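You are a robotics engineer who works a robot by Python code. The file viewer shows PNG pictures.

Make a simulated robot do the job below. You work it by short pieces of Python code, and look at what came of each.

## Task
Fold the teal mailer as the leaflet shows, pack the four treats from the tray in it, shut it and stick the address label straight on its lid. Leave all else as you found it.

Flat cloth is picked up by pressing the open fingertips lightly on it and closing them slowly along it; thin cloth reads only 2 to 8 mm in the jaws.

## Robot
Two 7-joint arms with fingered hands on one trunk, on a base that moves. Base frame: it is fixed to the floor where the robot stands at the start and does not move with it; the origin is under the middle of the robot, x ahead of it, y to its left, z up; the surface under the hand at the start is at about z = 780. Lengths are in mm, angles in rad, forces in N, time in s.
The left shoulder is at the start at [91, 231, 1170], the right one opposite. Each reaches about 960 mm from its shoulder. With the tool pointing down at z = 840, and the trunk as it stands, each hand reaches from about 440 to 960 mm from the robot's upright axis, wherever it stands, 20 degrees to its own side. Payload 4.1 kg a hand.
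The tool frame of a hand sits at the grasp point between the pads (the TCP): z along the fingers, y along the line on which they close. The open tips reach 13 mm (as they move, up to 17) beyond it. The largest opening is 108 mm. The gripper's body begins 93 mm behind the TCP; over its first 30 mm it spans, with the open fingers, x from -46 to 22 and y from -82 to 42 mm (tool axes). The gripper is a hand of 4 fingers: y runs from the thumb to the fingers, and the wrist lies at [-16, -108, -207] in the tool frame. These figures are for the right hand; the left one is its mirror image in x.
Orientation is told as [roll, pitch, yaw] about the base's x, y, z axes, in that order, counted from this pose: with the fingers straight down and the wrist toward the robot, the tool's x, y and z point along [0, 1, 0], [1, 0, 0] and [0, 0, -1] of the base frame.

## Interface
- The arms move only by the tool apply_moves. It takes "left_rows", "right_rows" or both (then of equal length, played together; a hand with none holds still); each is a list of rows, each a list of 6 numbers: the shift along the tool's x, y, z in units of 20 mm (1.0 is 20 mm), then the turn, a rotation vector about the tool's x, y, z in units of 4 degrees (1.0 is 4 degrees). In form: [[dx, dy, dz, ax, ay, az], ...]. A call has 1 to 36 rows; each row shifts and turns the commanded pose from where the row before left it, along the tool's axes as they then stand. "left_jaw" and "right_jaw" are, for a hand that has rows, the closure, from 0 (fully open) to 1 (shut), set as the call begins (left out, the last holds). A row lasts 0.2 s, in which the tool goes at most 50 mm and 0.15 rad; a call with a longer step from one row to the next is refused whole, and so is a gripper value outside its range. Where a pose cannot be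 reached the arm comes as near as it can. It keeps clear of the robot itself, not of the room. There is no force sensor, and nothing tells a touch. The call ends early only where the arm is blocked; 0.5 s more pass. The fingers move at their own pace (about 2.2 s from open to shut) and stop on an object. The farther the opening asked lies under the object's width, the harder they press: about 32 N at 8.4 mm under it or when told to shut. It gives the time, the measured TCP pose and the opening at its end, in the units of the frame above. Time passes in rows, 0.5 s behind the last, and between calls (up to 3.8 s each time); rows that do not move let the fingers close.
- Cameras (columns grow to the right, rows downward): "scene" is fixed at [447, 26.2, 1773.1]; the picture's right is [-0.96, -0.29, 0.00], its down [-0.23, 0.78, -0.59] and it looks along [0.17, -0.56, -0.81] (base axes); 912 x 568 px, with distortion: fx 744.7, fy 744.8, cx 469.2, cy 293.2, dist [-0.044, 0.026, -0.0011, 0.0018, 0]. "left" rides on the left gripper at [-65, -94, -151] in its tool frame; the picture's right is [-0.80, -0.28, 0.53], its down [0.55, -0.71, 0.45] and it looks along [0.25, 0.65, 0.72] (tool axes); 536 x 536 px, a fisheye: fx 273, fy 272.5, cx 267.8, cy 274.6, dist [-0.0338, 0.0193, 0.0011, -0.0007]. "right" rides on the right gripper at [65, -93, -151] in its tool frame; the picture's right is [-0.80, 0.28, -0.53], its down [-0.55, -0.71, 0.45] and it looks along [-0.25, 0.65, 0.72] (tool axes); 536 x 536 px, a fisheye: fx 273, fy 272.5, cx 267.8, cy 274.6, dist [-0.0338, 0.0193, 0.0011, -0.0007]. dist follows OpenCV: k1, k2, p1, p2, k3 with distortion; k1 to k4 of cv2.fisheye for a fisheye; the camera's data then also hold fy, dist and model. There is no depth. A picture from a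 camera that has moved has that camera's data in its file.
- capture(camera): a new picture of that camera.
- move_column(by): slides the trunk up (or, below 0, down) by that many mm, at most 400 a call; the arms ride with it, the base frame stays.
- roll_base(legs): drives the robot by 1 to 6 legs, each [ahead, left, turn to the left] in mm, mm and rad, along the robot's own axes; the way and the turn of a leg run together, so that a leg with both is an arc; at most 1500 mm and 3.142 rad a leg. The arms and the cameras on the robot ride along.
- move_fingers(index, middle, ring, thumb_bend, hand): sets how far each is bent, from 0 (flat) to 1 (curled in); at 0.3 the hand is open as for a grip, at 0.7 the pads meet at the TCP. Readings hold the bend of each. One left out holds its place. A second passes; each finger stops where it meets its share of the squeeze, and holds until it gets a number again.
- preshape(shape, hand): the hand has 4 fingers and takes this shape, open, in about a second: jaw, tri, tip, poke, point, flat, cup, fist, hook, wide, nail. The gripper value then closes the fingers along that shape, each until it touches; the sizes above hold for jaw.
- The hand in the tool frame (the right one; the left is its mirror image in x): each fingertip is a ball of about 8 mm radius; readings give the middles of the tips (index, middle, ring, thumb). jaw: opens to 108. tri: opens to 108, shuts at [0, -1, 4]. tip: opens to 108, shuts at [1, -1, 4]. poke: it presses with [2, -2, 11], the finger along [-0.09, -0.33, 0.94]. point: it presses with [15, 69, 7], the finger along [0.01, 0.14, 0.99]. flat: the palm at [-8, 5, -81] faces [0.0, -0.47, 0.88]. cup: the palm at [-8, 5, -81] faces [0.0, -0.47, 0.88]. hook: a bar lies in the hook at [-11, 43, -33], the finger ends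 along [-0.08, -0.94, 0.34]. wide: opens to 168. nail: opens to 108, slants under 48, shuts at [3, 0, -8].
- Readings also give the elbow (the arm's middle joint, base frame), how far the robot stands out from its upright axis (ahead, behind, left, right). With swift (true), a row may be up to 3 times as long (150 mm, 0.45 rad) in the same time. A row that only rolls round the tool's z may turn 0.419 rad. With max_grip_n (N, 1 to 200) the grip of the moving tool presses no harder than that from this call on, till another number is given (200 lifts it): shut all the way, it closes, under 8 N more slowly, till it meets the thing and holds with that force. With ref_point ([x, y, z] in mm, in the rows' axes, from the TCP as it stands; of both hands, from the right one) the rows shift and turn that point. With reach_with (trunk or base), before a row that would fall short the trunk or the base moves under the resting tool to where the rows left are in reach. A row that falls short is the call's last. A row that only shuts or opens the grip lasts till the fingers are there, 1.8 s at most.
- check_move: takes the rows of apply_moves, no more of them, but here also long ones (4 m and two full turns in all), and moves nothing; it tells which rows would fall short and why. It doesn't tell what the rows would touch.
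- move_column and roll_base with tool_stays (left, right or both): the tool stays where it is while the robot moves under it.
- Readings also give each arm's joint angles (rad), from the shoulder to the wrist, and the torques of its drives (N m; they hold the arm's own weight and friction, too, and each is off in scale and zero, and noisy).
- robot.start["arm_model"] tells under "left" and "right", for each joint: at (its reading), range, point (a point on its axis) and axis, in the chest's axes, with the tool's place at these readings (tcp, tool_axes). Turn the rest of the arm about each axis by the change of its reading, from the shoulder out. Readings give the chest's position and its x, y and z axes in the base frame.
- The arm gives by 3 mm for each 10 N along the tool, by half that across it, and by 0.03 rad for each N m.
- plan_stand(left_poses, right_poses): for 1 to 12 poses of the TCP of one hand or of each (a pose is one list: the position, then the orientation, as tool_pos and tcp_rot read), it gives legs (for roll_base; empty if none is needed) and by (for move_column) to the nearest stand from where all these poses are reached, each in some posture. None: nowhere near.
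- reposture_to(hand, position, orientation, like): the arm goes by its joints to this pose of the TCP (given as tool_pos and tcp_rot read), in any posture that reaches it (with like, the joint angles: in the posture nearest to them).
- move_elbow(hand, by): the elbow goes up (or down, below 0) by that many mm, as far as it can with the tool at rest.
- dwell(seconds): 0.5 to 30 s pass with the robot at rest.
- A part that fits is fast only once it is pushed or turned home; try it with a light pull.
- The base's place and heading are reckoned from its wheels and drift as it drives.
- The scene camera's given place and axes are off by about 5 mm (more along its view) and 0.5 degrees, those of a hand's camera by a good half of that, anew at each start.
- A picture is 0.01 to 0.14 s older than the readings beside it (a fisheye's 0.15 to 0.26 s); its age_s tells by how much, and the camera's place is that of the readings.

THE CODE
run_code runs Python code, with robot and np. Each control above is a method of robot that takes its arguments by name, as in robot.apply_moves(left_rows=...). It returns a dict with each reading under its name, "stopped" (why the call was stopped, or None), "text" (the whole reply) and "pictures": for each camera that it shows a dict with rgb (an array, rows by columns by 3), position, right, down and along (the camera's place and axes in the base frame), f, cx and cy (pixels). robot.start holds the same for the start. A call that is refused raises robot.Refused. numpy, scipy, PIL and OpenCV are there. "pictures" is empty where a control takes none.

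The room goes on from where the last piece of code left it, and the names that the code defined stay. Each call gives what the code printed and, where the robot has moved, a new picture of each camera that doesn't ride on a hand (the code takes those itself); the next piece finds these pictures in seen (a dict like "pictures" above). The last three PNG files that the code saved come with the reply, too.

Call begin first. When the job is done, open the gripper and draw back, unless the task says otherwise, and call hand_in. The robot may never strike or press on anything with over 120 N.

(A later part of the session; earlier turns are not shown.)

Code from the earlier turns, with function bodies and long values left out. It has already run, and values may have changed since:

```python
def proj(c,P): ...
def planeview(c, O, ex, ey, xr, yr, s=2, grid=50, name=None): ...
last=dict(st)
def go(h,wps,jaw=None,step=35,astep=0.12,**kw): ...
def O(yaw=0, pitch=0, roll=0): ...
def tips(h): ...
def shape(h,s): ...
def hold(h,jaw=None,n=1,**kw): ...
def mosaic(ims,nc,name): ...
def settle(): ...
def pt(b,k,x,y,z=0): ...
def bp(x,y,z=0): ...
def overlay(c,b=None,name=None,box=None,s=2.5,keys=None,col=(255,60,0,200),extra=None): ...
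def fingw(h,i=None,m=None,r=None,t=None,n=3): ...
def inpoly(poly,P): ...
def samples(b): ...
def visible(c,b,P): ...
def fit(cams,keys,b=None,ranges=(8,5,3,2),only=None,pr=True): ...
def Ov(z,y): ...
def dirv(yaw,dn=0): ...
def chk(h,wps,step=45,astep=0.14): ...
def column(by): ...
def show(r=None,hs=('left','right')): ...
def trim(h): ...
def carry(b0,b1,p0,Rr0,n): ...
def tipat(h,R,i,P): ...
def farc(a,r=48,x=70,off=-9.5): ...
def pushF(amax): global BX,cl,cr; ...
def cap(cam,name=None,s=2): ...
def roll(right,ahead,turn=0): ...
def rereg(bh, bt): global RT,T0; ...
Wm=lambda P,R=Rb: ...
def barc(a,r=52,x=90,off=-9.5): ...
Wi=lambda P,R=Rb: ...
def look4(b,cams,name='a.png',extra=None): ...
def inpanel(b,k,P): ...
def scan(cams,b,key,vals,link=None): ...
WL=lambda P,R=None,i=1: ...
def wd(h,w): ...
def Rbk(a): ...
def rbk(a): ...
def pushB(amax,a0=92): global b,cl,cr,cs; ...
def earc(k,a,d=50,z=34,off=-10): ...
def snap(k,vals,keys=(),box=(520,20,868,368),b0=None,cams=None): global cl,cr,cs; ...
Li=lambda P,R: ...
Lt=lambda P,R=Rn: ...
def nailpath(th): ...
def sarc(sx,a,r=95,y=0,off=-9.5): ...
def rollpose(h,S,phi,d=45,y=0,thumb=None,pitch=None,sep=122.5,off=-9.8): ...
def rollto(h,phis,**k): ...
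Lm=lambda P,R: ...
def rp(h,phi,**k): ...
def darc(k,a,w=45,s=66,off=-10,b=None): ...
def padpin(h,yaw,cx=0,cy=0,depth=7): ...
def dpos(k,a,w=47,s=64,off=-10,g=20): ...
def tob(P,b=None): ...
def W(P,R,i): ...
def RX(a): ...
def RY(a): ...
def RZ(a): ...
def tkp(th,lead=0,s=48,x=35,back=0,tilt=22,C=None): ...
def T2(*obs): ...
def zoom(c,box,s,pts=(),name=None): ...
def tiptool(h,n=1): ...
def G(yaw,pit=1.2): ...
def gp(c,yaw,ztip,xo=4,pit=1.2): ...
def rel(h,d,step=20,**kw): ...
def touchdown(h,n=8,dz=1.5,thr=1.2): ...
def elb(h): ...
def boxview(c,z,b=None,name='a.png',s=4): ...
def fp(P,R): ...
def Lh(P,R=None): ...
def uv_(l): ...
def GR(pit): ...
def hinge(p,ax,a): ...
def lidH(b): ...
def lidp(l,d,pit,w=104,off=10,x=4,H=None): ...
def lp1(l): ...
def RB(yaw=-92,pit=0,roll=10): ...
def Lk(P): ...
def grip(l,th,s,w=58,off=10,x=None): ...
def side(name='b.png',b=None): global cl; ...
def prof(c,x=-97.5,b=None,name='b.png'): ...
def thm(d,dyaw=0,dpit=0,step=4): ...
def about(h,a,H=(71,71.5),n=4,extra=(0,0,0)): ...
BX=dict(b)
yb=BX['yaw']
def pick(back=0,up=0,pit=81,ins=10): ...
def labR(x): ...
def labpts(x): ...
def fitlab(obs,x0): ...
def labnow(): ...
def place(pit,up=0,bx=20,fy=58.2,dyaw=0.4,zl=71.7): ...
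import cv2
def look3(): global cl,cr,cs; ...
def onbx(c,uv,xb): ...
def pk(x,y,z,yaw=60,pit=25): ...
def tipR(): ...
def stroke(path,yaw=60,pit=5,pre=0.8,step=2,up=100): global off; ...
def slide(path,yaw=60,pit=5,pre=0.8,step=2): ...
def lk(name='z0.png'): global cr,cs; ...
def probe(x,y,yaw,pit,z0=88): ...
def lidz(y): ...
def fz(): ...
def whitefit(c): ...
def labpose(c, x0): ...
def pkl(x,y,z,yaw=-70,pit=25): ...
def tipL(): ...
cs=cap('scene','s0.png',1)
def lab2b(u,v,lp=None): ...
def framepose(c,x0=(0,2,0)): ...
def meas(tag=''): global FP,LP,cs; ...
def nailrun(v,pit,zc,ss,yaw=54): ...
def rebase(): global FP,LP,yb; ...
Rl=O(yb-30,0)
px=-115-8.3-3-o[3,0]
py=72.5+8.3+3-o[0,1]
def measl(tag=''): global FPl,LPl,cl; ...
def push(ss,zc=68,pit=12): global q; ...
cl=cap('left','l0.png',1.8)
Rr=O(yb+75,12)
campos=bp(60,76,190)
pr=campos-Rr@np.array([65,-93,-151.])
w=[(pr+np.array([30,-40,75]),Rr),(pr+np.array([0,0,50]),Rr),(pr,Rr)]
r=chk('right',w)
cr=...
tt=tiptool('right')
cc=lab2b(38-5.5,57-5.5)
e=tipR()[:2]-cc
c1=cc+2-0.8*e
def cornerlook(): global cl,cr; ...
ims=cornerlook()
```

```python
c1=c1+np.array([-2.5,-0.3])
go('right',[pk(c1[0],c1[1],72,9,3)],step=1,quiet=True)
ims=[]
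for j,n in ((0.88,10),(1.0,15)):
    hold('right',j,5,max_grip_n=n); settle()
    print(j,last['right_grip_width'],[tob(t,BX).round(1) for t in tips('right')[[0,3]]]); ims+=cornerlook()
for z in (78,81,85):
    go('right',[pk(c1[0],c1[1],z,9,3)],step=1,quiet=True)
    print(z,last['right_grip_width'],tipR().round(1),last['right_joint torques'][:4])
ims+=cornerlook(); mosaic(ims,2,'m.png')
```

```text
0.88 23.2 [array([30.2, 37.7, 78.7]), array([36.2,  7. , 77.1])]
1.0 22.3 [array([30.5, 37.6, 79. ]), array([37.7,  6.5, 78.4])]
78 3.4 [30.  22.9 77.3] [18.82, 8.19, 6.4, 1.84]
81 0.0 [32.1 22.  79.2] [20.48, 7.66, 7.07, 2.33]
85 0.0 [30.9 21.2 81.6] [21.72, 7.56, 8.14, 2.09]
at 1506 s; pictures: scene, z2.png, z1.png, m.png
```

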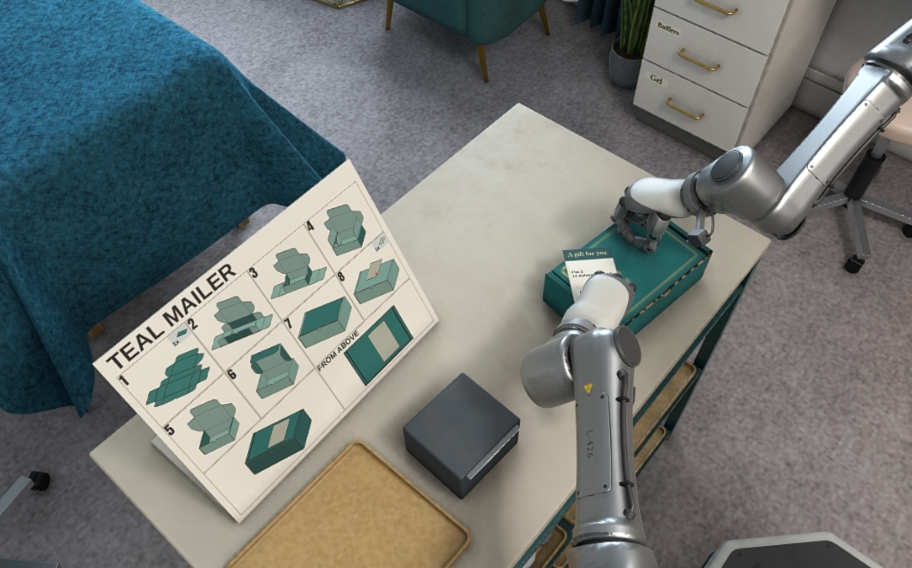

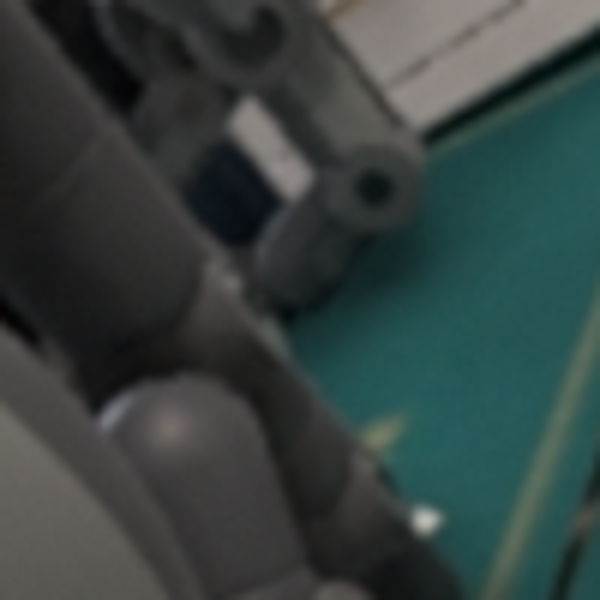

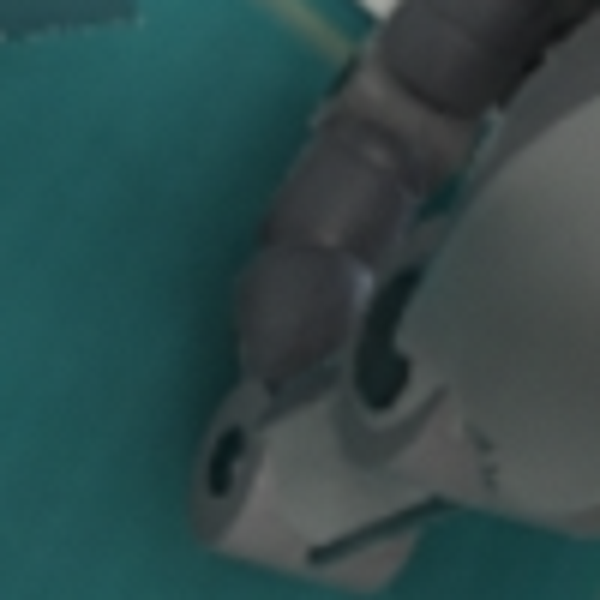

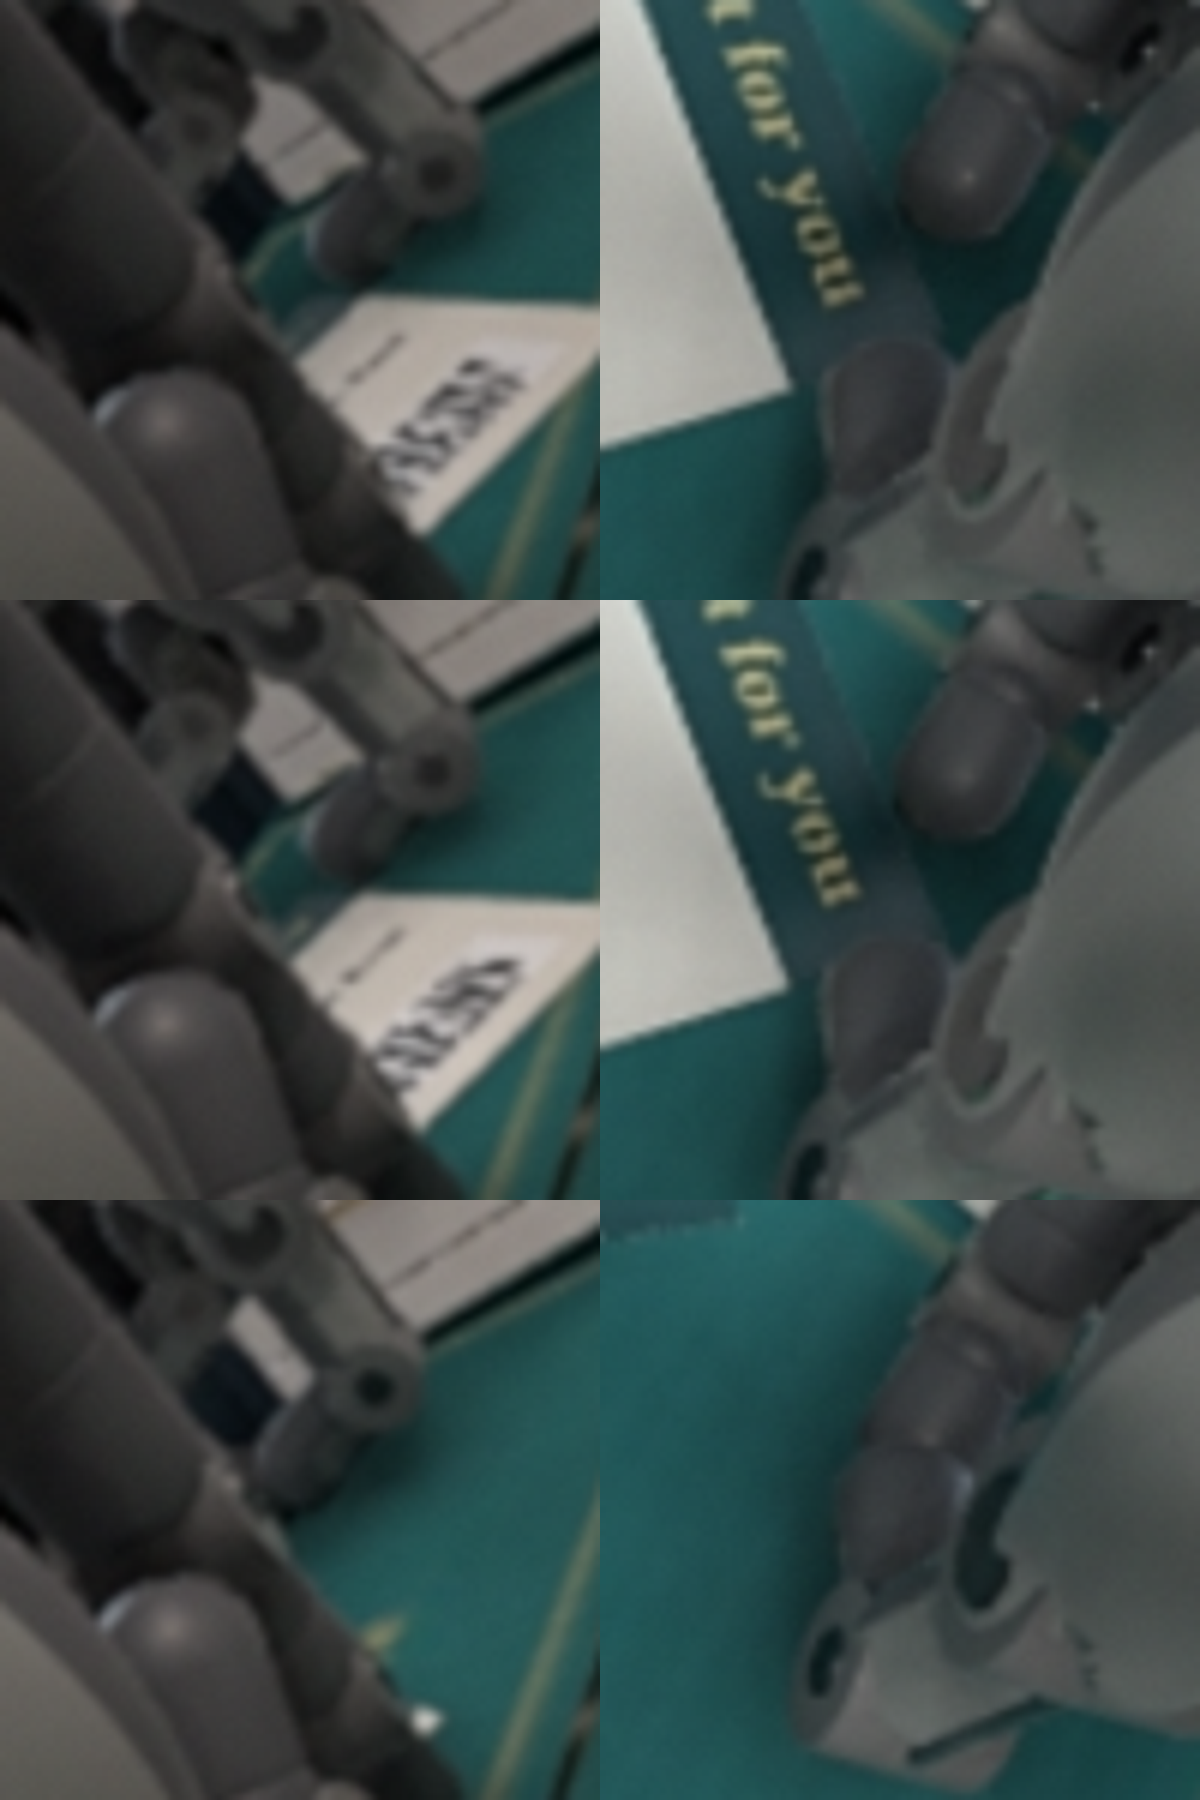

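```python
go('right',[pk(c1[0],c1[1],120,9,3)],step=8,quiet=True)
cr=cap('right','r0.png',1.8); cl=cap('left','l0.png',1.8); cs=cap('scene','s0.png',1)
v=boxview(cr,70,BX,'z0.png',4)
cr=cap('right','r0.png',1.8); cl=cap('left','l0.png',1.8)
```

```text
at 1507 s; pictures: scene, z0.png, r0.png, l0.png
```

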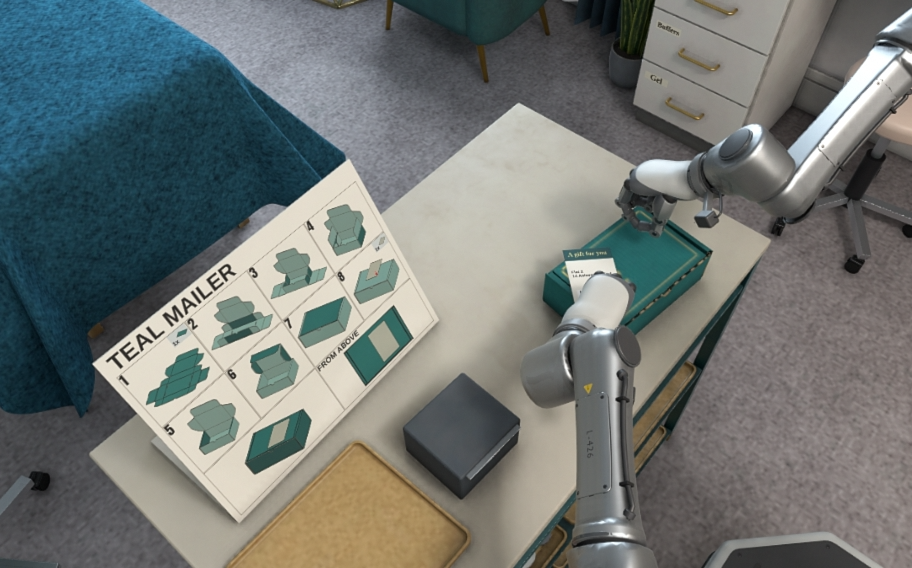

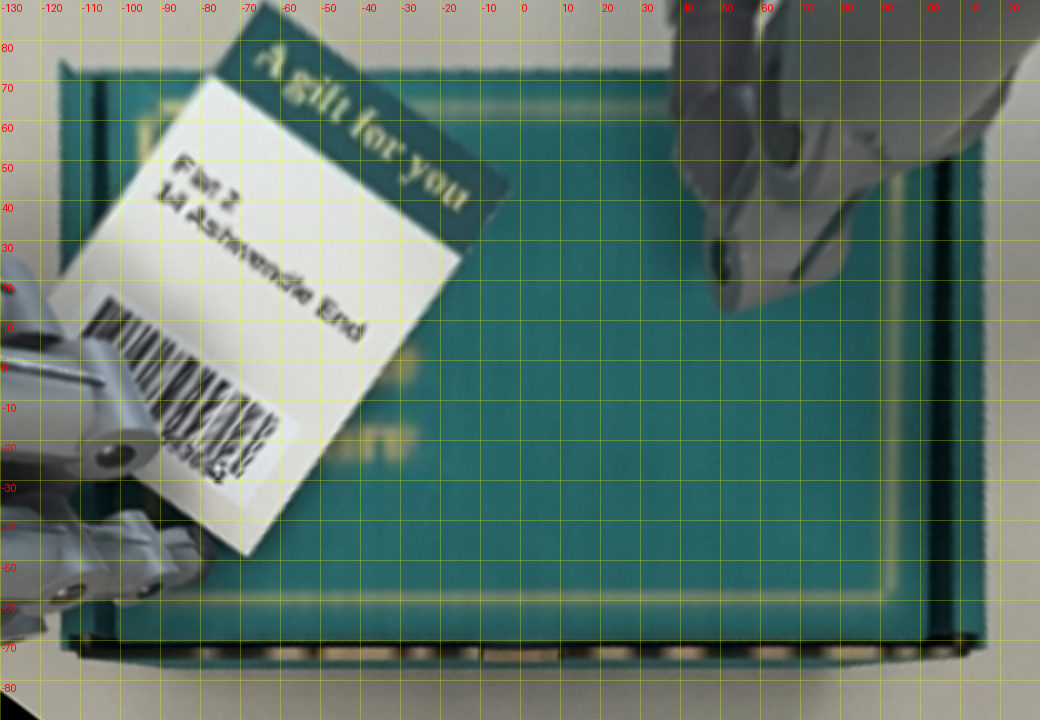

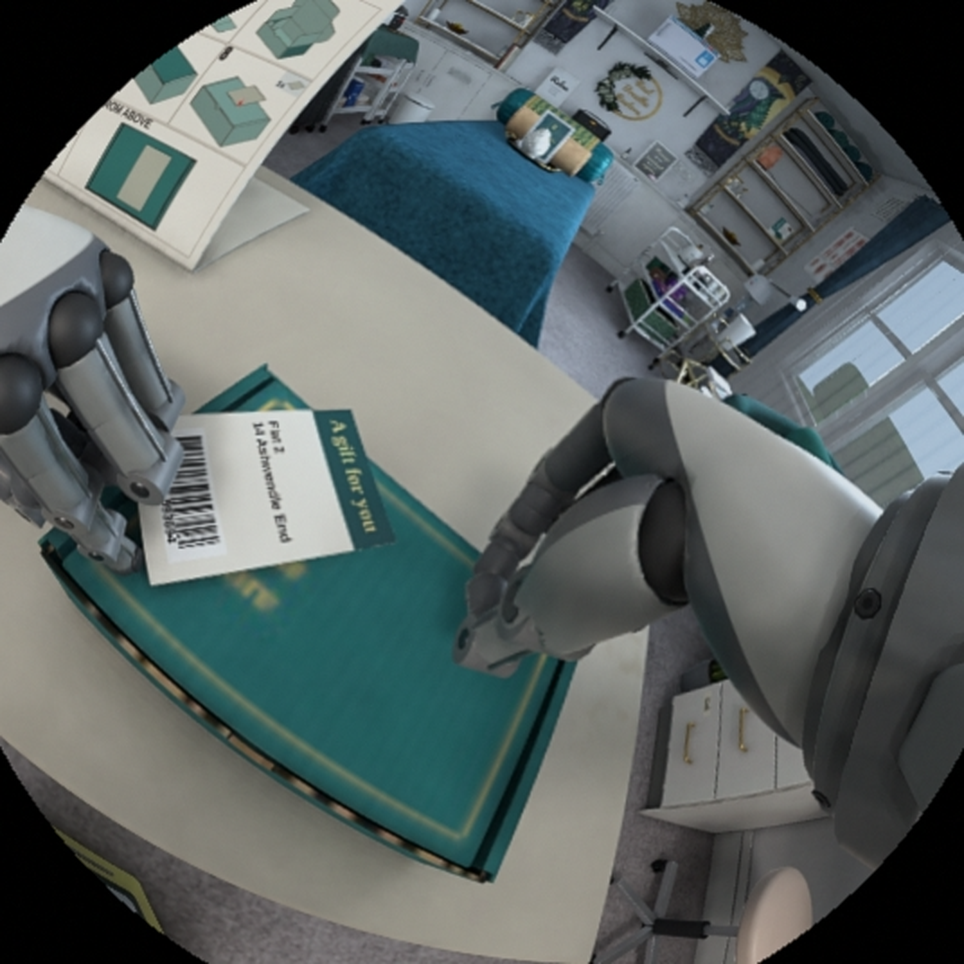

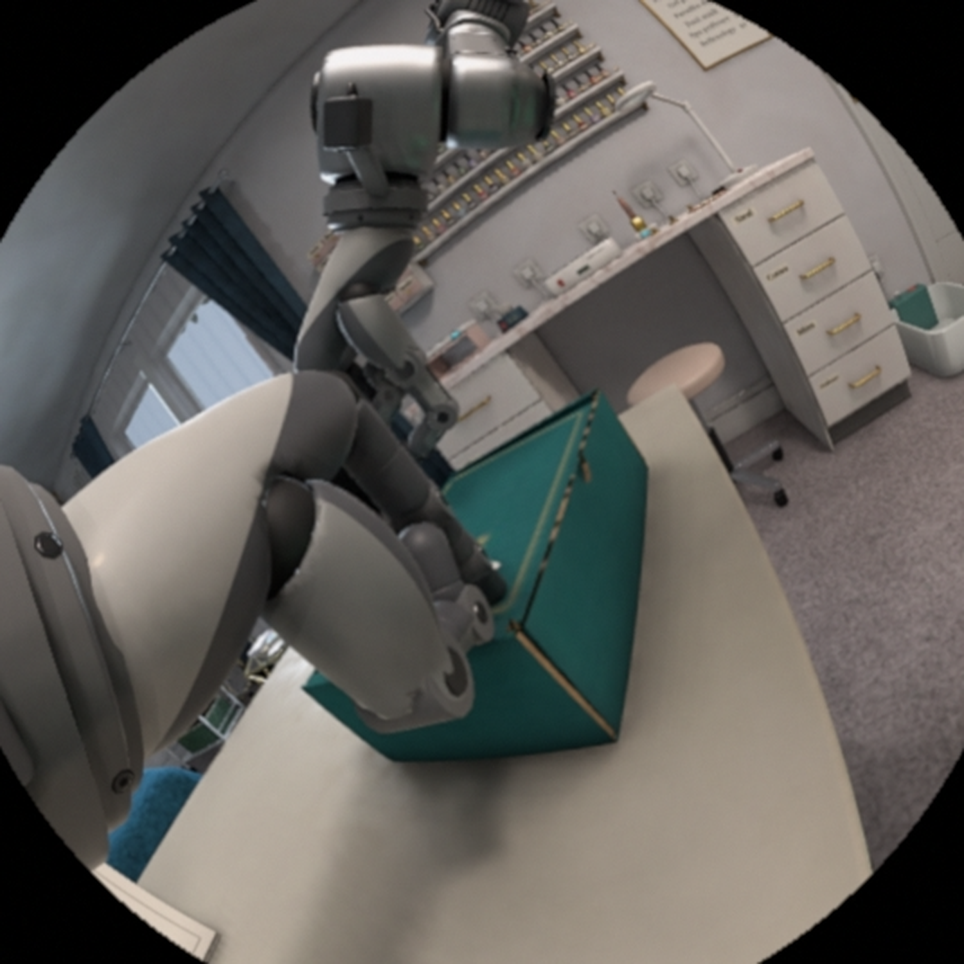

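```python
go('left',[pkl(-86,-52,80,-70,32),pkl(-90,-57,100,-70,32)],step=3,quiet=True)
go('left',[pkl(-110,-60,140,-70,32),(bp(-230,30,170),O(yb-55,35))],step=15,quiet=True)
LP=np.array([-66,20,-36.]); FP=np.array([0,1.4,0])
for i in range(3): meas()
cr=cap('right','r0.png',1); cl=cap('left','l0.png',1)
print(labpose(cr,LP))
zoom(cr,(20,170,260,380),4,[],'z1.png'); zoom(cl,(290,170,500,400),5,[],'z2.png')
planeview(cs,bp(0,0,71),RZ(yb)[:,0],RZ(yb)[:,1],(-160,130),(-90,110),4,10,'z0.png');
```

```text
tip [ 32.2  21.2 117.2] inlab [78.1 55.7] label rel lid [-63.56  18.83] -35.01 44 lid [-0.25  1.59  0.01] 33
 tip [ 32.2  21.2 117.2] inlab [78.1 55.8] label rel lid [-63.55  18.84] -35.03 44 lid [-0.25  1.59  0.01] 33
 tip [ 32.2  21.2 117.2] inlab [78.1 55.8] label rel lid [-63.56  18.83] -35.02 44 lid [-0.25  1.59  0.  ] 33
(array([-65.64356115,  21.34290857, -35.95554751]), 44, np.float64(0.48616737281815525))
at 1513 s; pictures: scene, z1.png, z2.png, z0.png
```

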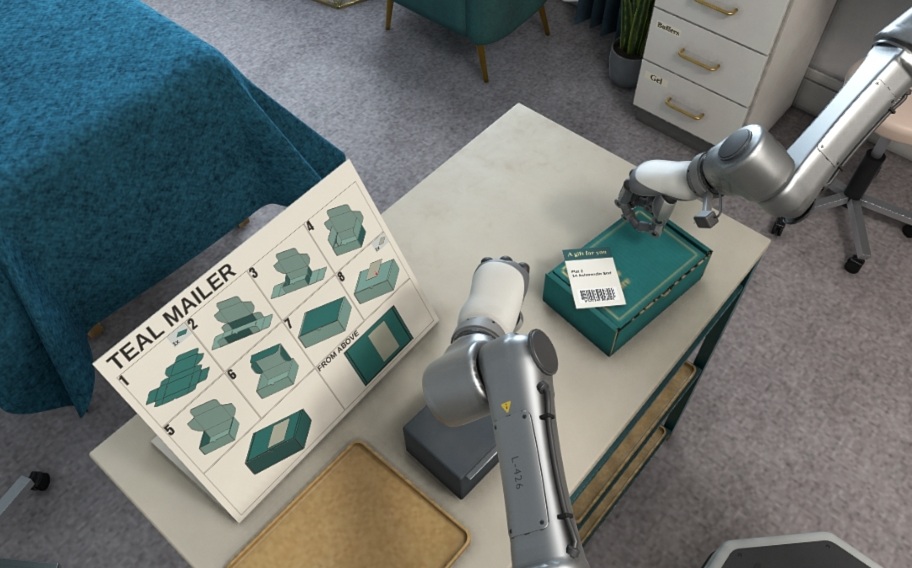

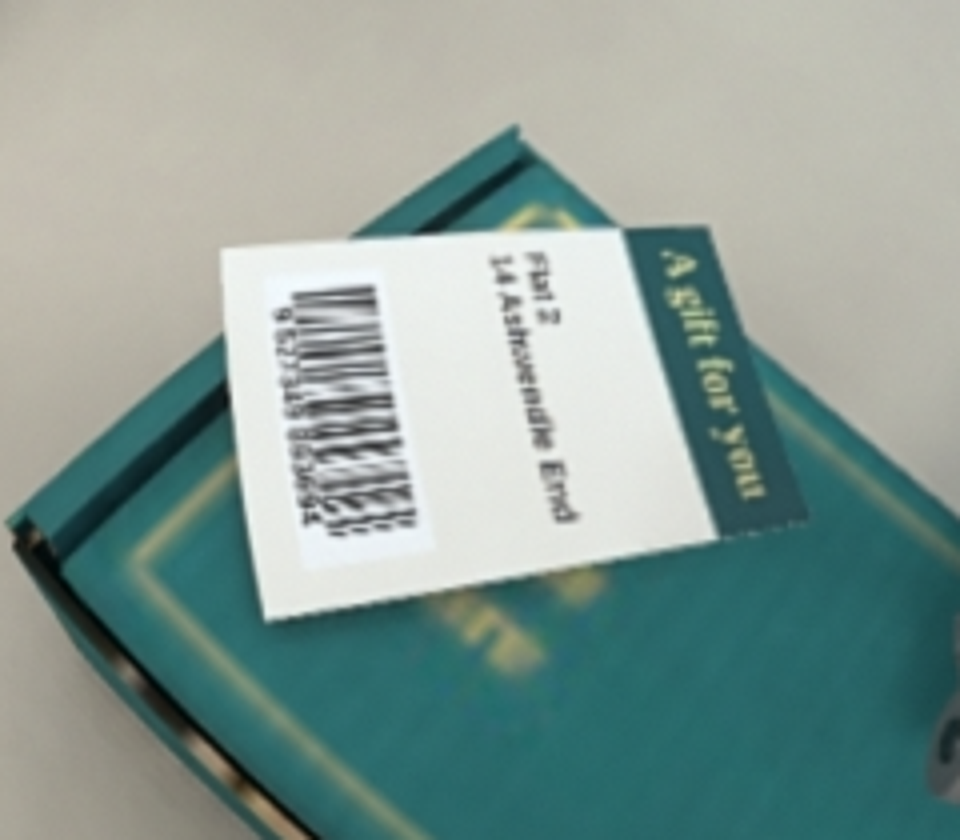

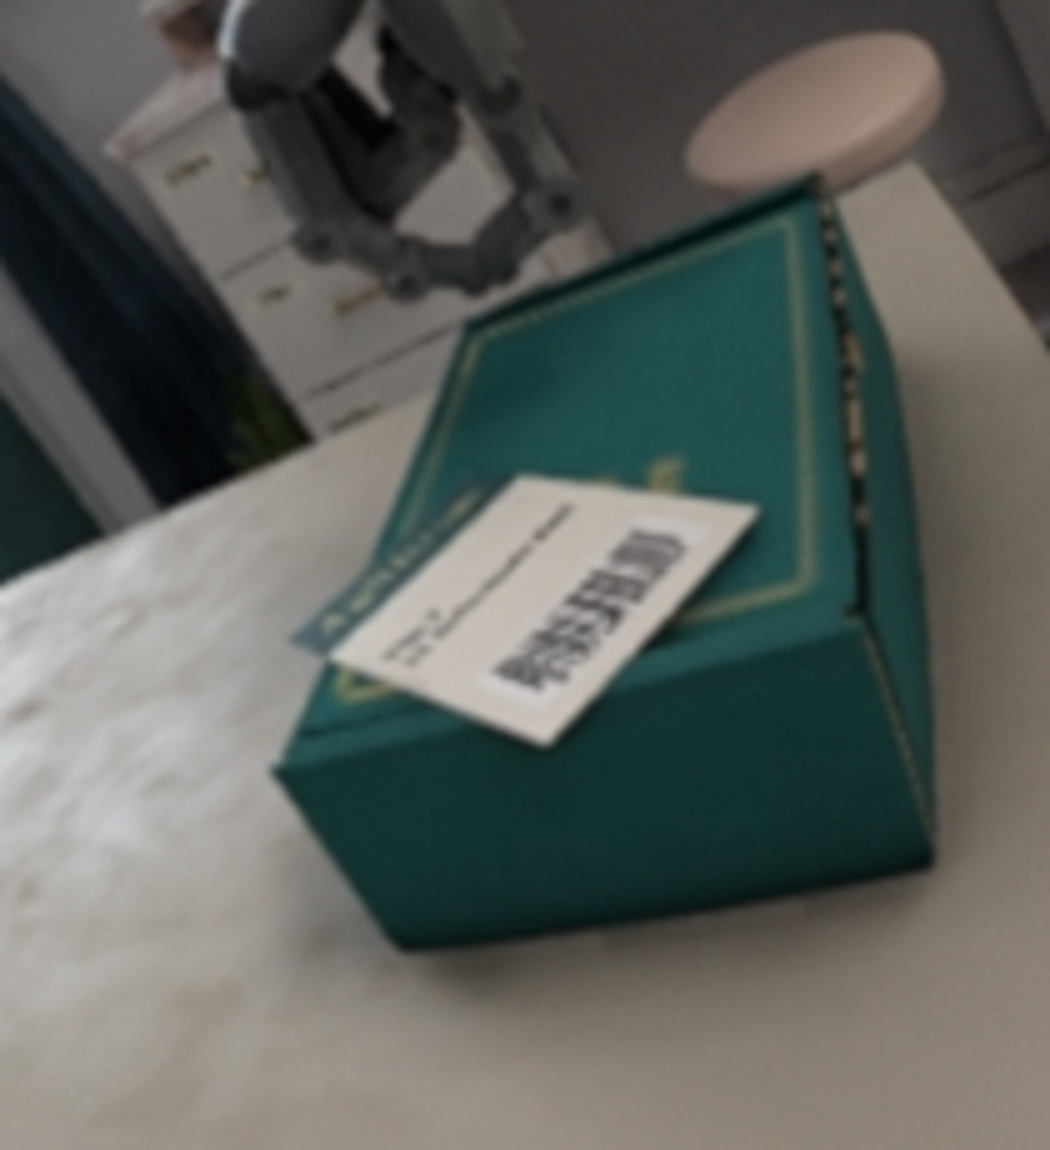

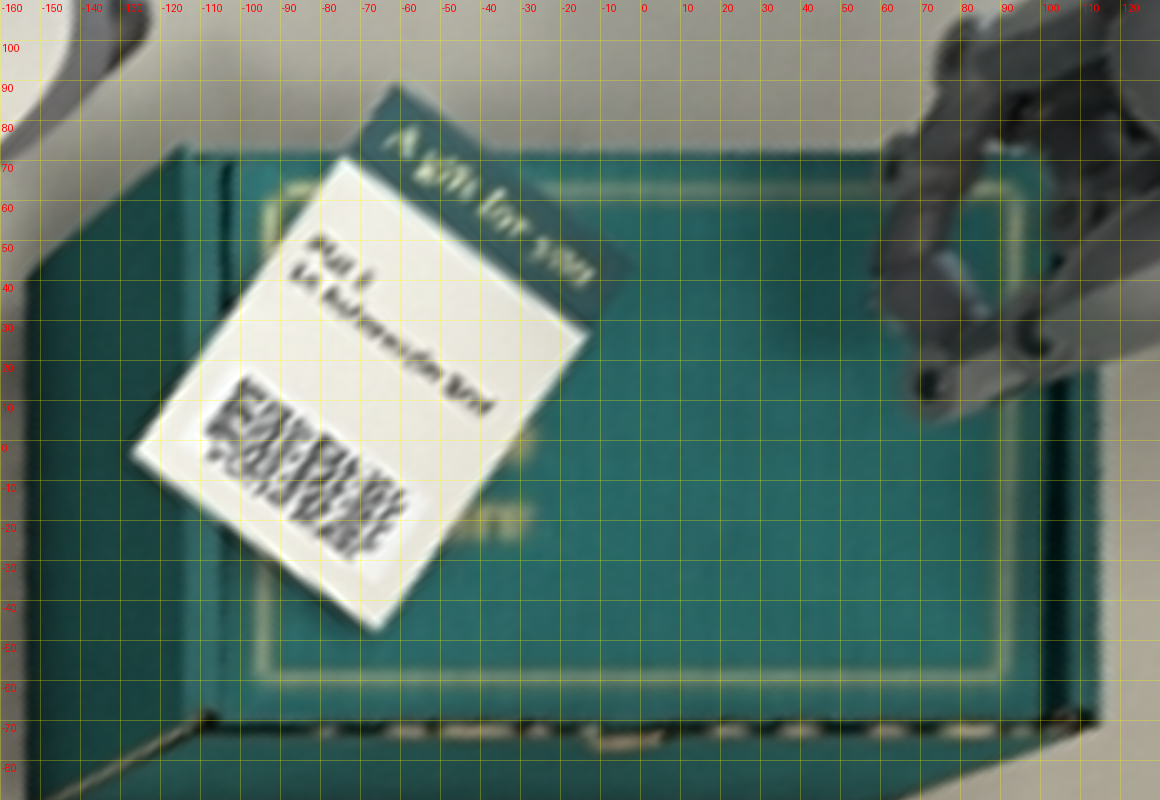

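```python
hold('right',0.7,2,max_grip_n=25)
shape('right','poke'); settle()
TR=np.array([3.0,0.0,2.7])
s0=lab2b(38+13,-22); print(s0)
stroke([tuple(s0)],yaw=60,pit=5,pre=1.5,up=115)
meas('down')
dirn=np.array([-0.92,0.39])
for s in (9,13):
    slide([tuple(s0+s*dirn)],yaw=60,pit=5,pre=1.5,step=1.5); meas(s)
cl=cap('left','l0.png',1); zoom(cl,(290,170,500,400),5,[],'z2.png')
planeview(cs,bp(0,0,71),RZ(yb)[:,0],RZ(yb)[:,1],(-160,130),(-90,110),4,10,'z0.png');
```

```text
[-34.66492649 -26.86598189]
err [-0.5 -0.8]
down [-35.8 -28.6  77.4]
down tip [-35.8 -28.6  77.4] inlab [ 51.  -25.1] label rel lid [-63.39  19.36] -34.44 39 lid [-0.26  1.62  0.06] 23
end [-42.2 -23.9  77.2]
9 tip [-42.2 -23.9  77.2] inlab [ 43.8 -24.5] label rel lid [-64.01  19.52] -34.54 35 lid [-0.33  1.61  0.06] 23
end [-46.6 -23.9  77.2]
13 tip [-46.6 -23.9  77.2] inlab [ 40.3 -26.8] label rel lid [-64.27  19.58] -34.7 34 lid [-0.31  1.62  0.06] 22
at 1525 s; pictures: scene, l0.png, z2.png, z0.png
```

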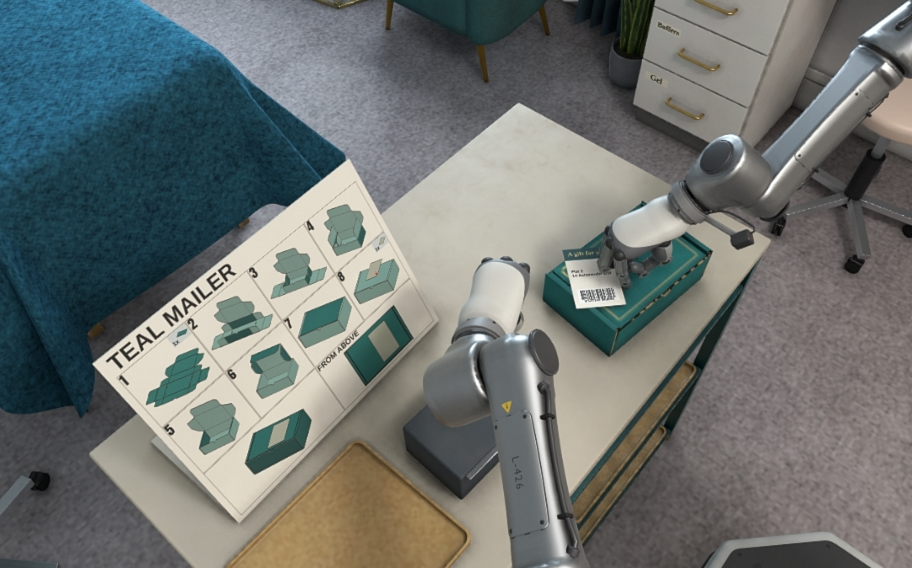

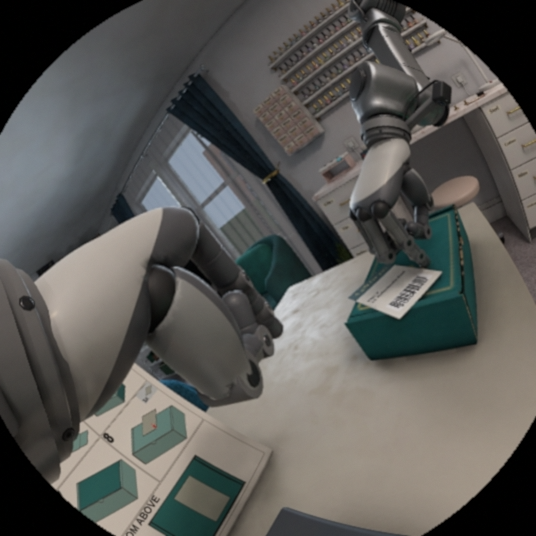

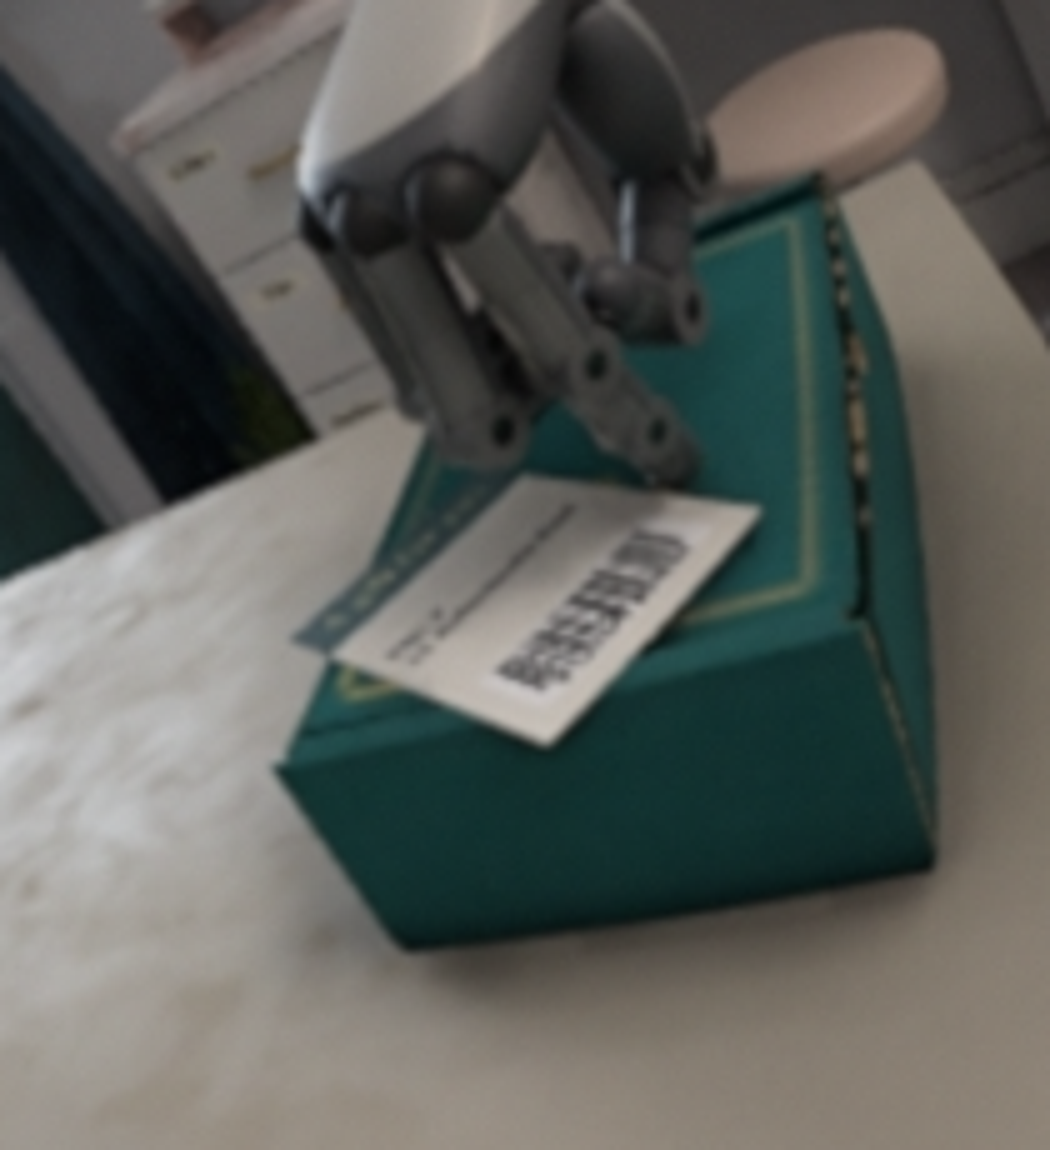

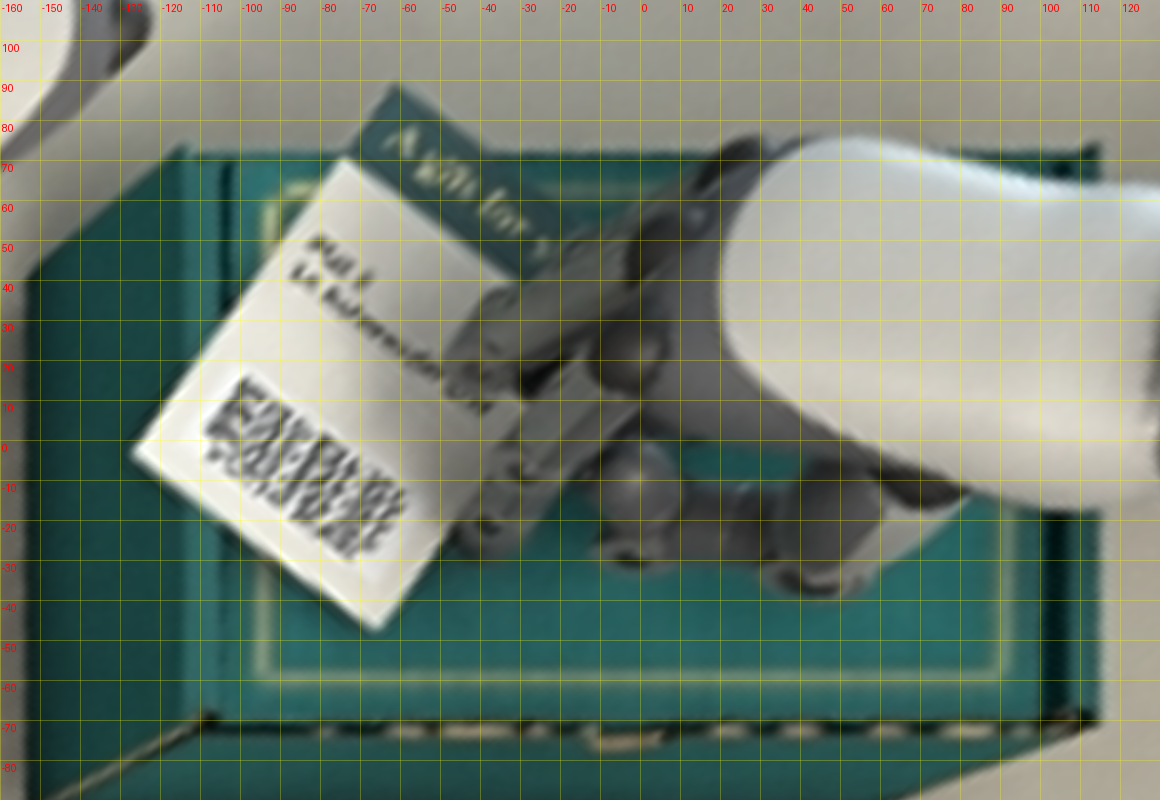

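```python
def pv(name='z0.png'): return planeview(cs,bp(0,0,71),RZ(yb)[:,0],RZ(yb)[:,1],(-160,130),(-90,110),4,10,name)
for s in (16,):
    slide([tuple(s0+s*dirn+np.array([0,1.0]))],yaw=60,pit=5,pre=1.5,step=1); meas(s)
cl=cap('left','l0.png',1); zoom(cl,(330,230,470,340),8,[],'z2.png'); v=pv()
```

```text
end [-49.1 -21.4  75.4]
16 tip [-49.1 -21.4  75.4] inlab [ 37.  -26.1] label rel lid [-64.25  19.55] -34.71 34 lid [-0.36  1.65  0.05] 21
at 1526 s; pictures: scene, l0.png, z2.png, z0.png
```

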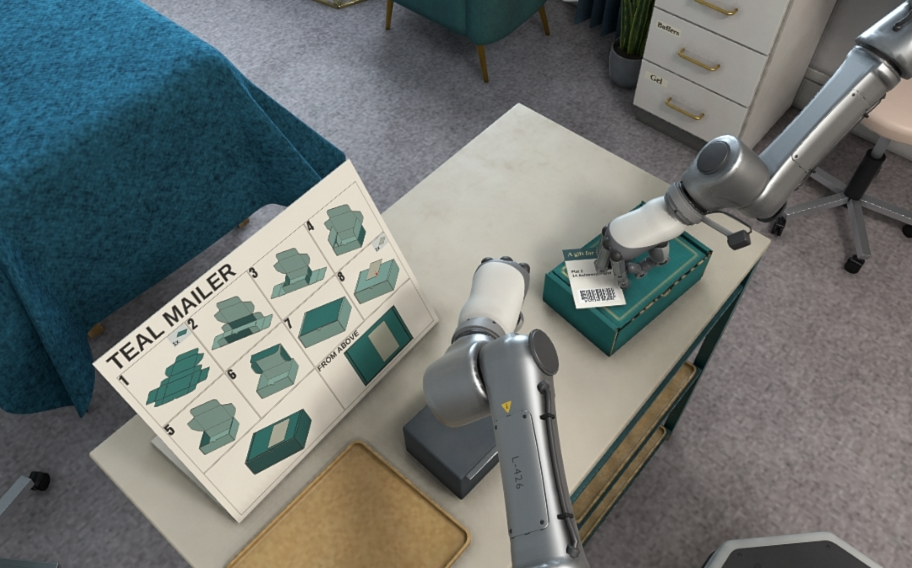

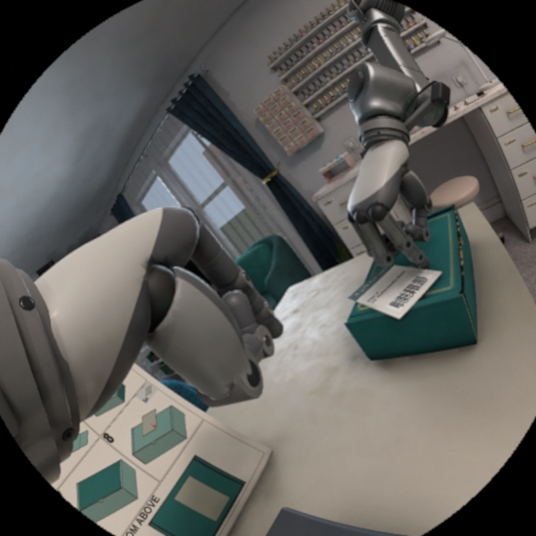

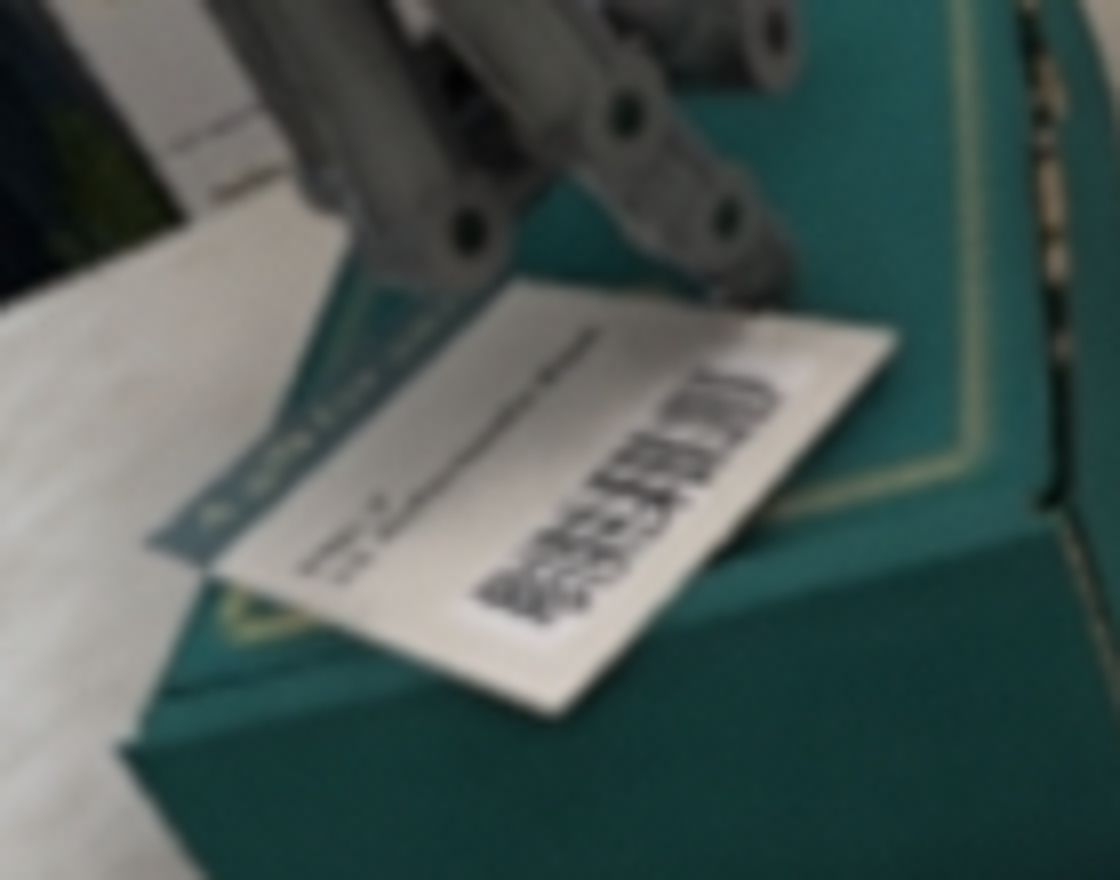

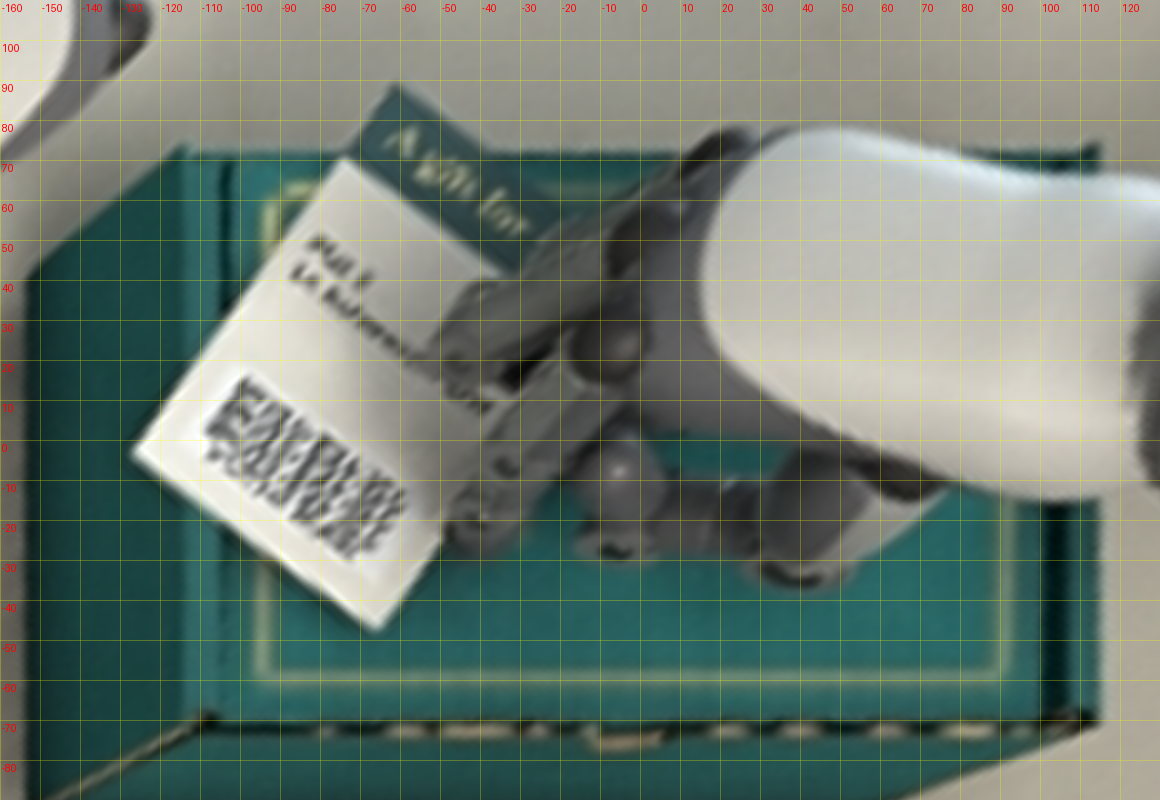

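```python
slide([tuple(s0+4*dirn)],yaw=60,pit=5,pre=0,step=2)
t=tipR(); go('right',[pk(t[0],t[1],115,60,5),pk(130,-70,140,40,15)],step=12,quiet=True)
go('left',[(np.array([400,60,990.]),O(-40,35))],step=25,quiet=True)
LP=np.array([-64,20,-35.]); meas(); rebase(); meas(); LP0=LP.copy()
def topimg(c,O_,ex,ey,w,h,s=2.0):
    xs=(np.arange(w)-w/2+0.5)*s; ys=(h/2-0.5-np.arange(h))*s
    gx=np.linspace(0,w-1,14); gy=np.linspace(0,h-1,14)
    U=np.array([[proj(c,O_+ex*np.interp(a,np.arange(w),xs)+ey*np.interp(b_,np.arange(h),ys)) for a in gx] for b_ in gy])
    from scipy.interpolate import RectBivariateSpline as RB
    mx=RB(gy,gx,U[...,0])(np.arange(h),np.arange(w)).astype(np.float32); my=RB(gy,gx,U[...,1])(np.arange(h),np.arange(w)).astype(np.float32)
    return cv2.remap(np.asarray(c['rgb']).astype(np.uint8),mx,my,cv2.INTER_LINEAR)
def feat(im):
    f=im.astype(np.float32); teal=np.clip((f[...,1]-f[...,0]-10)/40,0,1); return np.dstack([teal,f[...,0]/255.,f[...,1]/255.]).astype(np.float32)
TPL=feat(topimg(cs,bp(0,0,71),RZ(yb)[:,0],RZ(yb)[:,1],112,70))
def findbox(y0,rng=30,cen=None):
    global cs,yb,LP,FP
    cs=cap('scene','s0.png',1); best=None
    C=np.array([BX['x'],BX['y'],853.]) if cen is None else np.array([cen[0],cen[1],853.])
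    big=feat(topimg(cs,C,np.array([1,0,0.]),np.array([0,1,0.]),300,300))
    for a in np.arange(y0-rng,y0+rng+1,1.5):
        im=cv2.warpAffine(big,cv2.getRotationMatrix2D((149.5,149.5),-a,1),(300,300))
        r=cv2.matchTemplate(im,TPL,cv2.TM_CCOEFF_NORMED); _,mv,_,ml=cv2.minMaxLoc(r)
        if best is None or mv>best[0]: best=(mv,a,ml)
    mv,a,ml=best; d=np.array([(ml[0]+55.5-149.5)*2,-(ml[1]+34.5-149.5)*2,0]); p=C+RZ(a)@d
    BX['x'],BX['y'],BX['yaw']=p[0],p[1],float(a); yb=float(a)
    FP=np.array([0,1.4,0.]); FP,m=framepose(cs,FP); FP,m=framepose(cs,FP); LP=LP0.copy(); rebase(); LP=LP0.copy()
    print('box',round(BX['x'],1),round(BX['y'],1),round(yb,1),'score',round(mv,2),m)
print(BX['x'],BX['y'],yb); findbox(yb)
def arcpts(a0,a1,n,piv=-65,xs=100):
    P0_=bp(piv,0,0); r0=bp(xs,-72.3-8.3,55)-P0_
    return [P0_+RZ(a)@r0 for a in np.linspace(a0,a1,n)]
def pkT(P,yaw,pit=17):
    R=O(yaw,pit); return P-R@TR,R
A=arcpts(-3,90,7); print(np.round(A))
chk('right',[pkT(A[0]+[0,0,50],25)]+[pkT(P,25+4*i) for i,P in enumerate(A)])
```

```text
end [-42.7 -26.6  77.4]
 tip [127.3 -71.8 133.2] inlab [209.4  34.2] label rel lid [-63.56  18.87] -35.06 44 lid [-0.29  1.6   0.02] 38
 tip [127.5 -72.  133.2] inlab [209.4  34.2] label rel lid [-63.55  18.92] -35.08 44 lid [0.   1.37 0.03] 39
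733.1672151197632 129.4500995291355 -7.7558263189673164
box 733.2 129.4 -7.7 score 1.0 38
[[816.  28. 837.]
 [840.  72. 837.]
 [851. 120. 837.]
 [850. 169. 837.]
 [835. 216. 837.]
 [808. 258. 837.]
 [771. 291. 837.]]
16 every row is in reach
right fingertips at the last pose, as now bent (base frame): [[546.0, -836.0, 833.0], [534.0, -856.0, 884.0], [537.0, -873.0, 891.0], [529.0, -841.0, 877.0]]
at 1534 s; pictures: scene, s0.png
```

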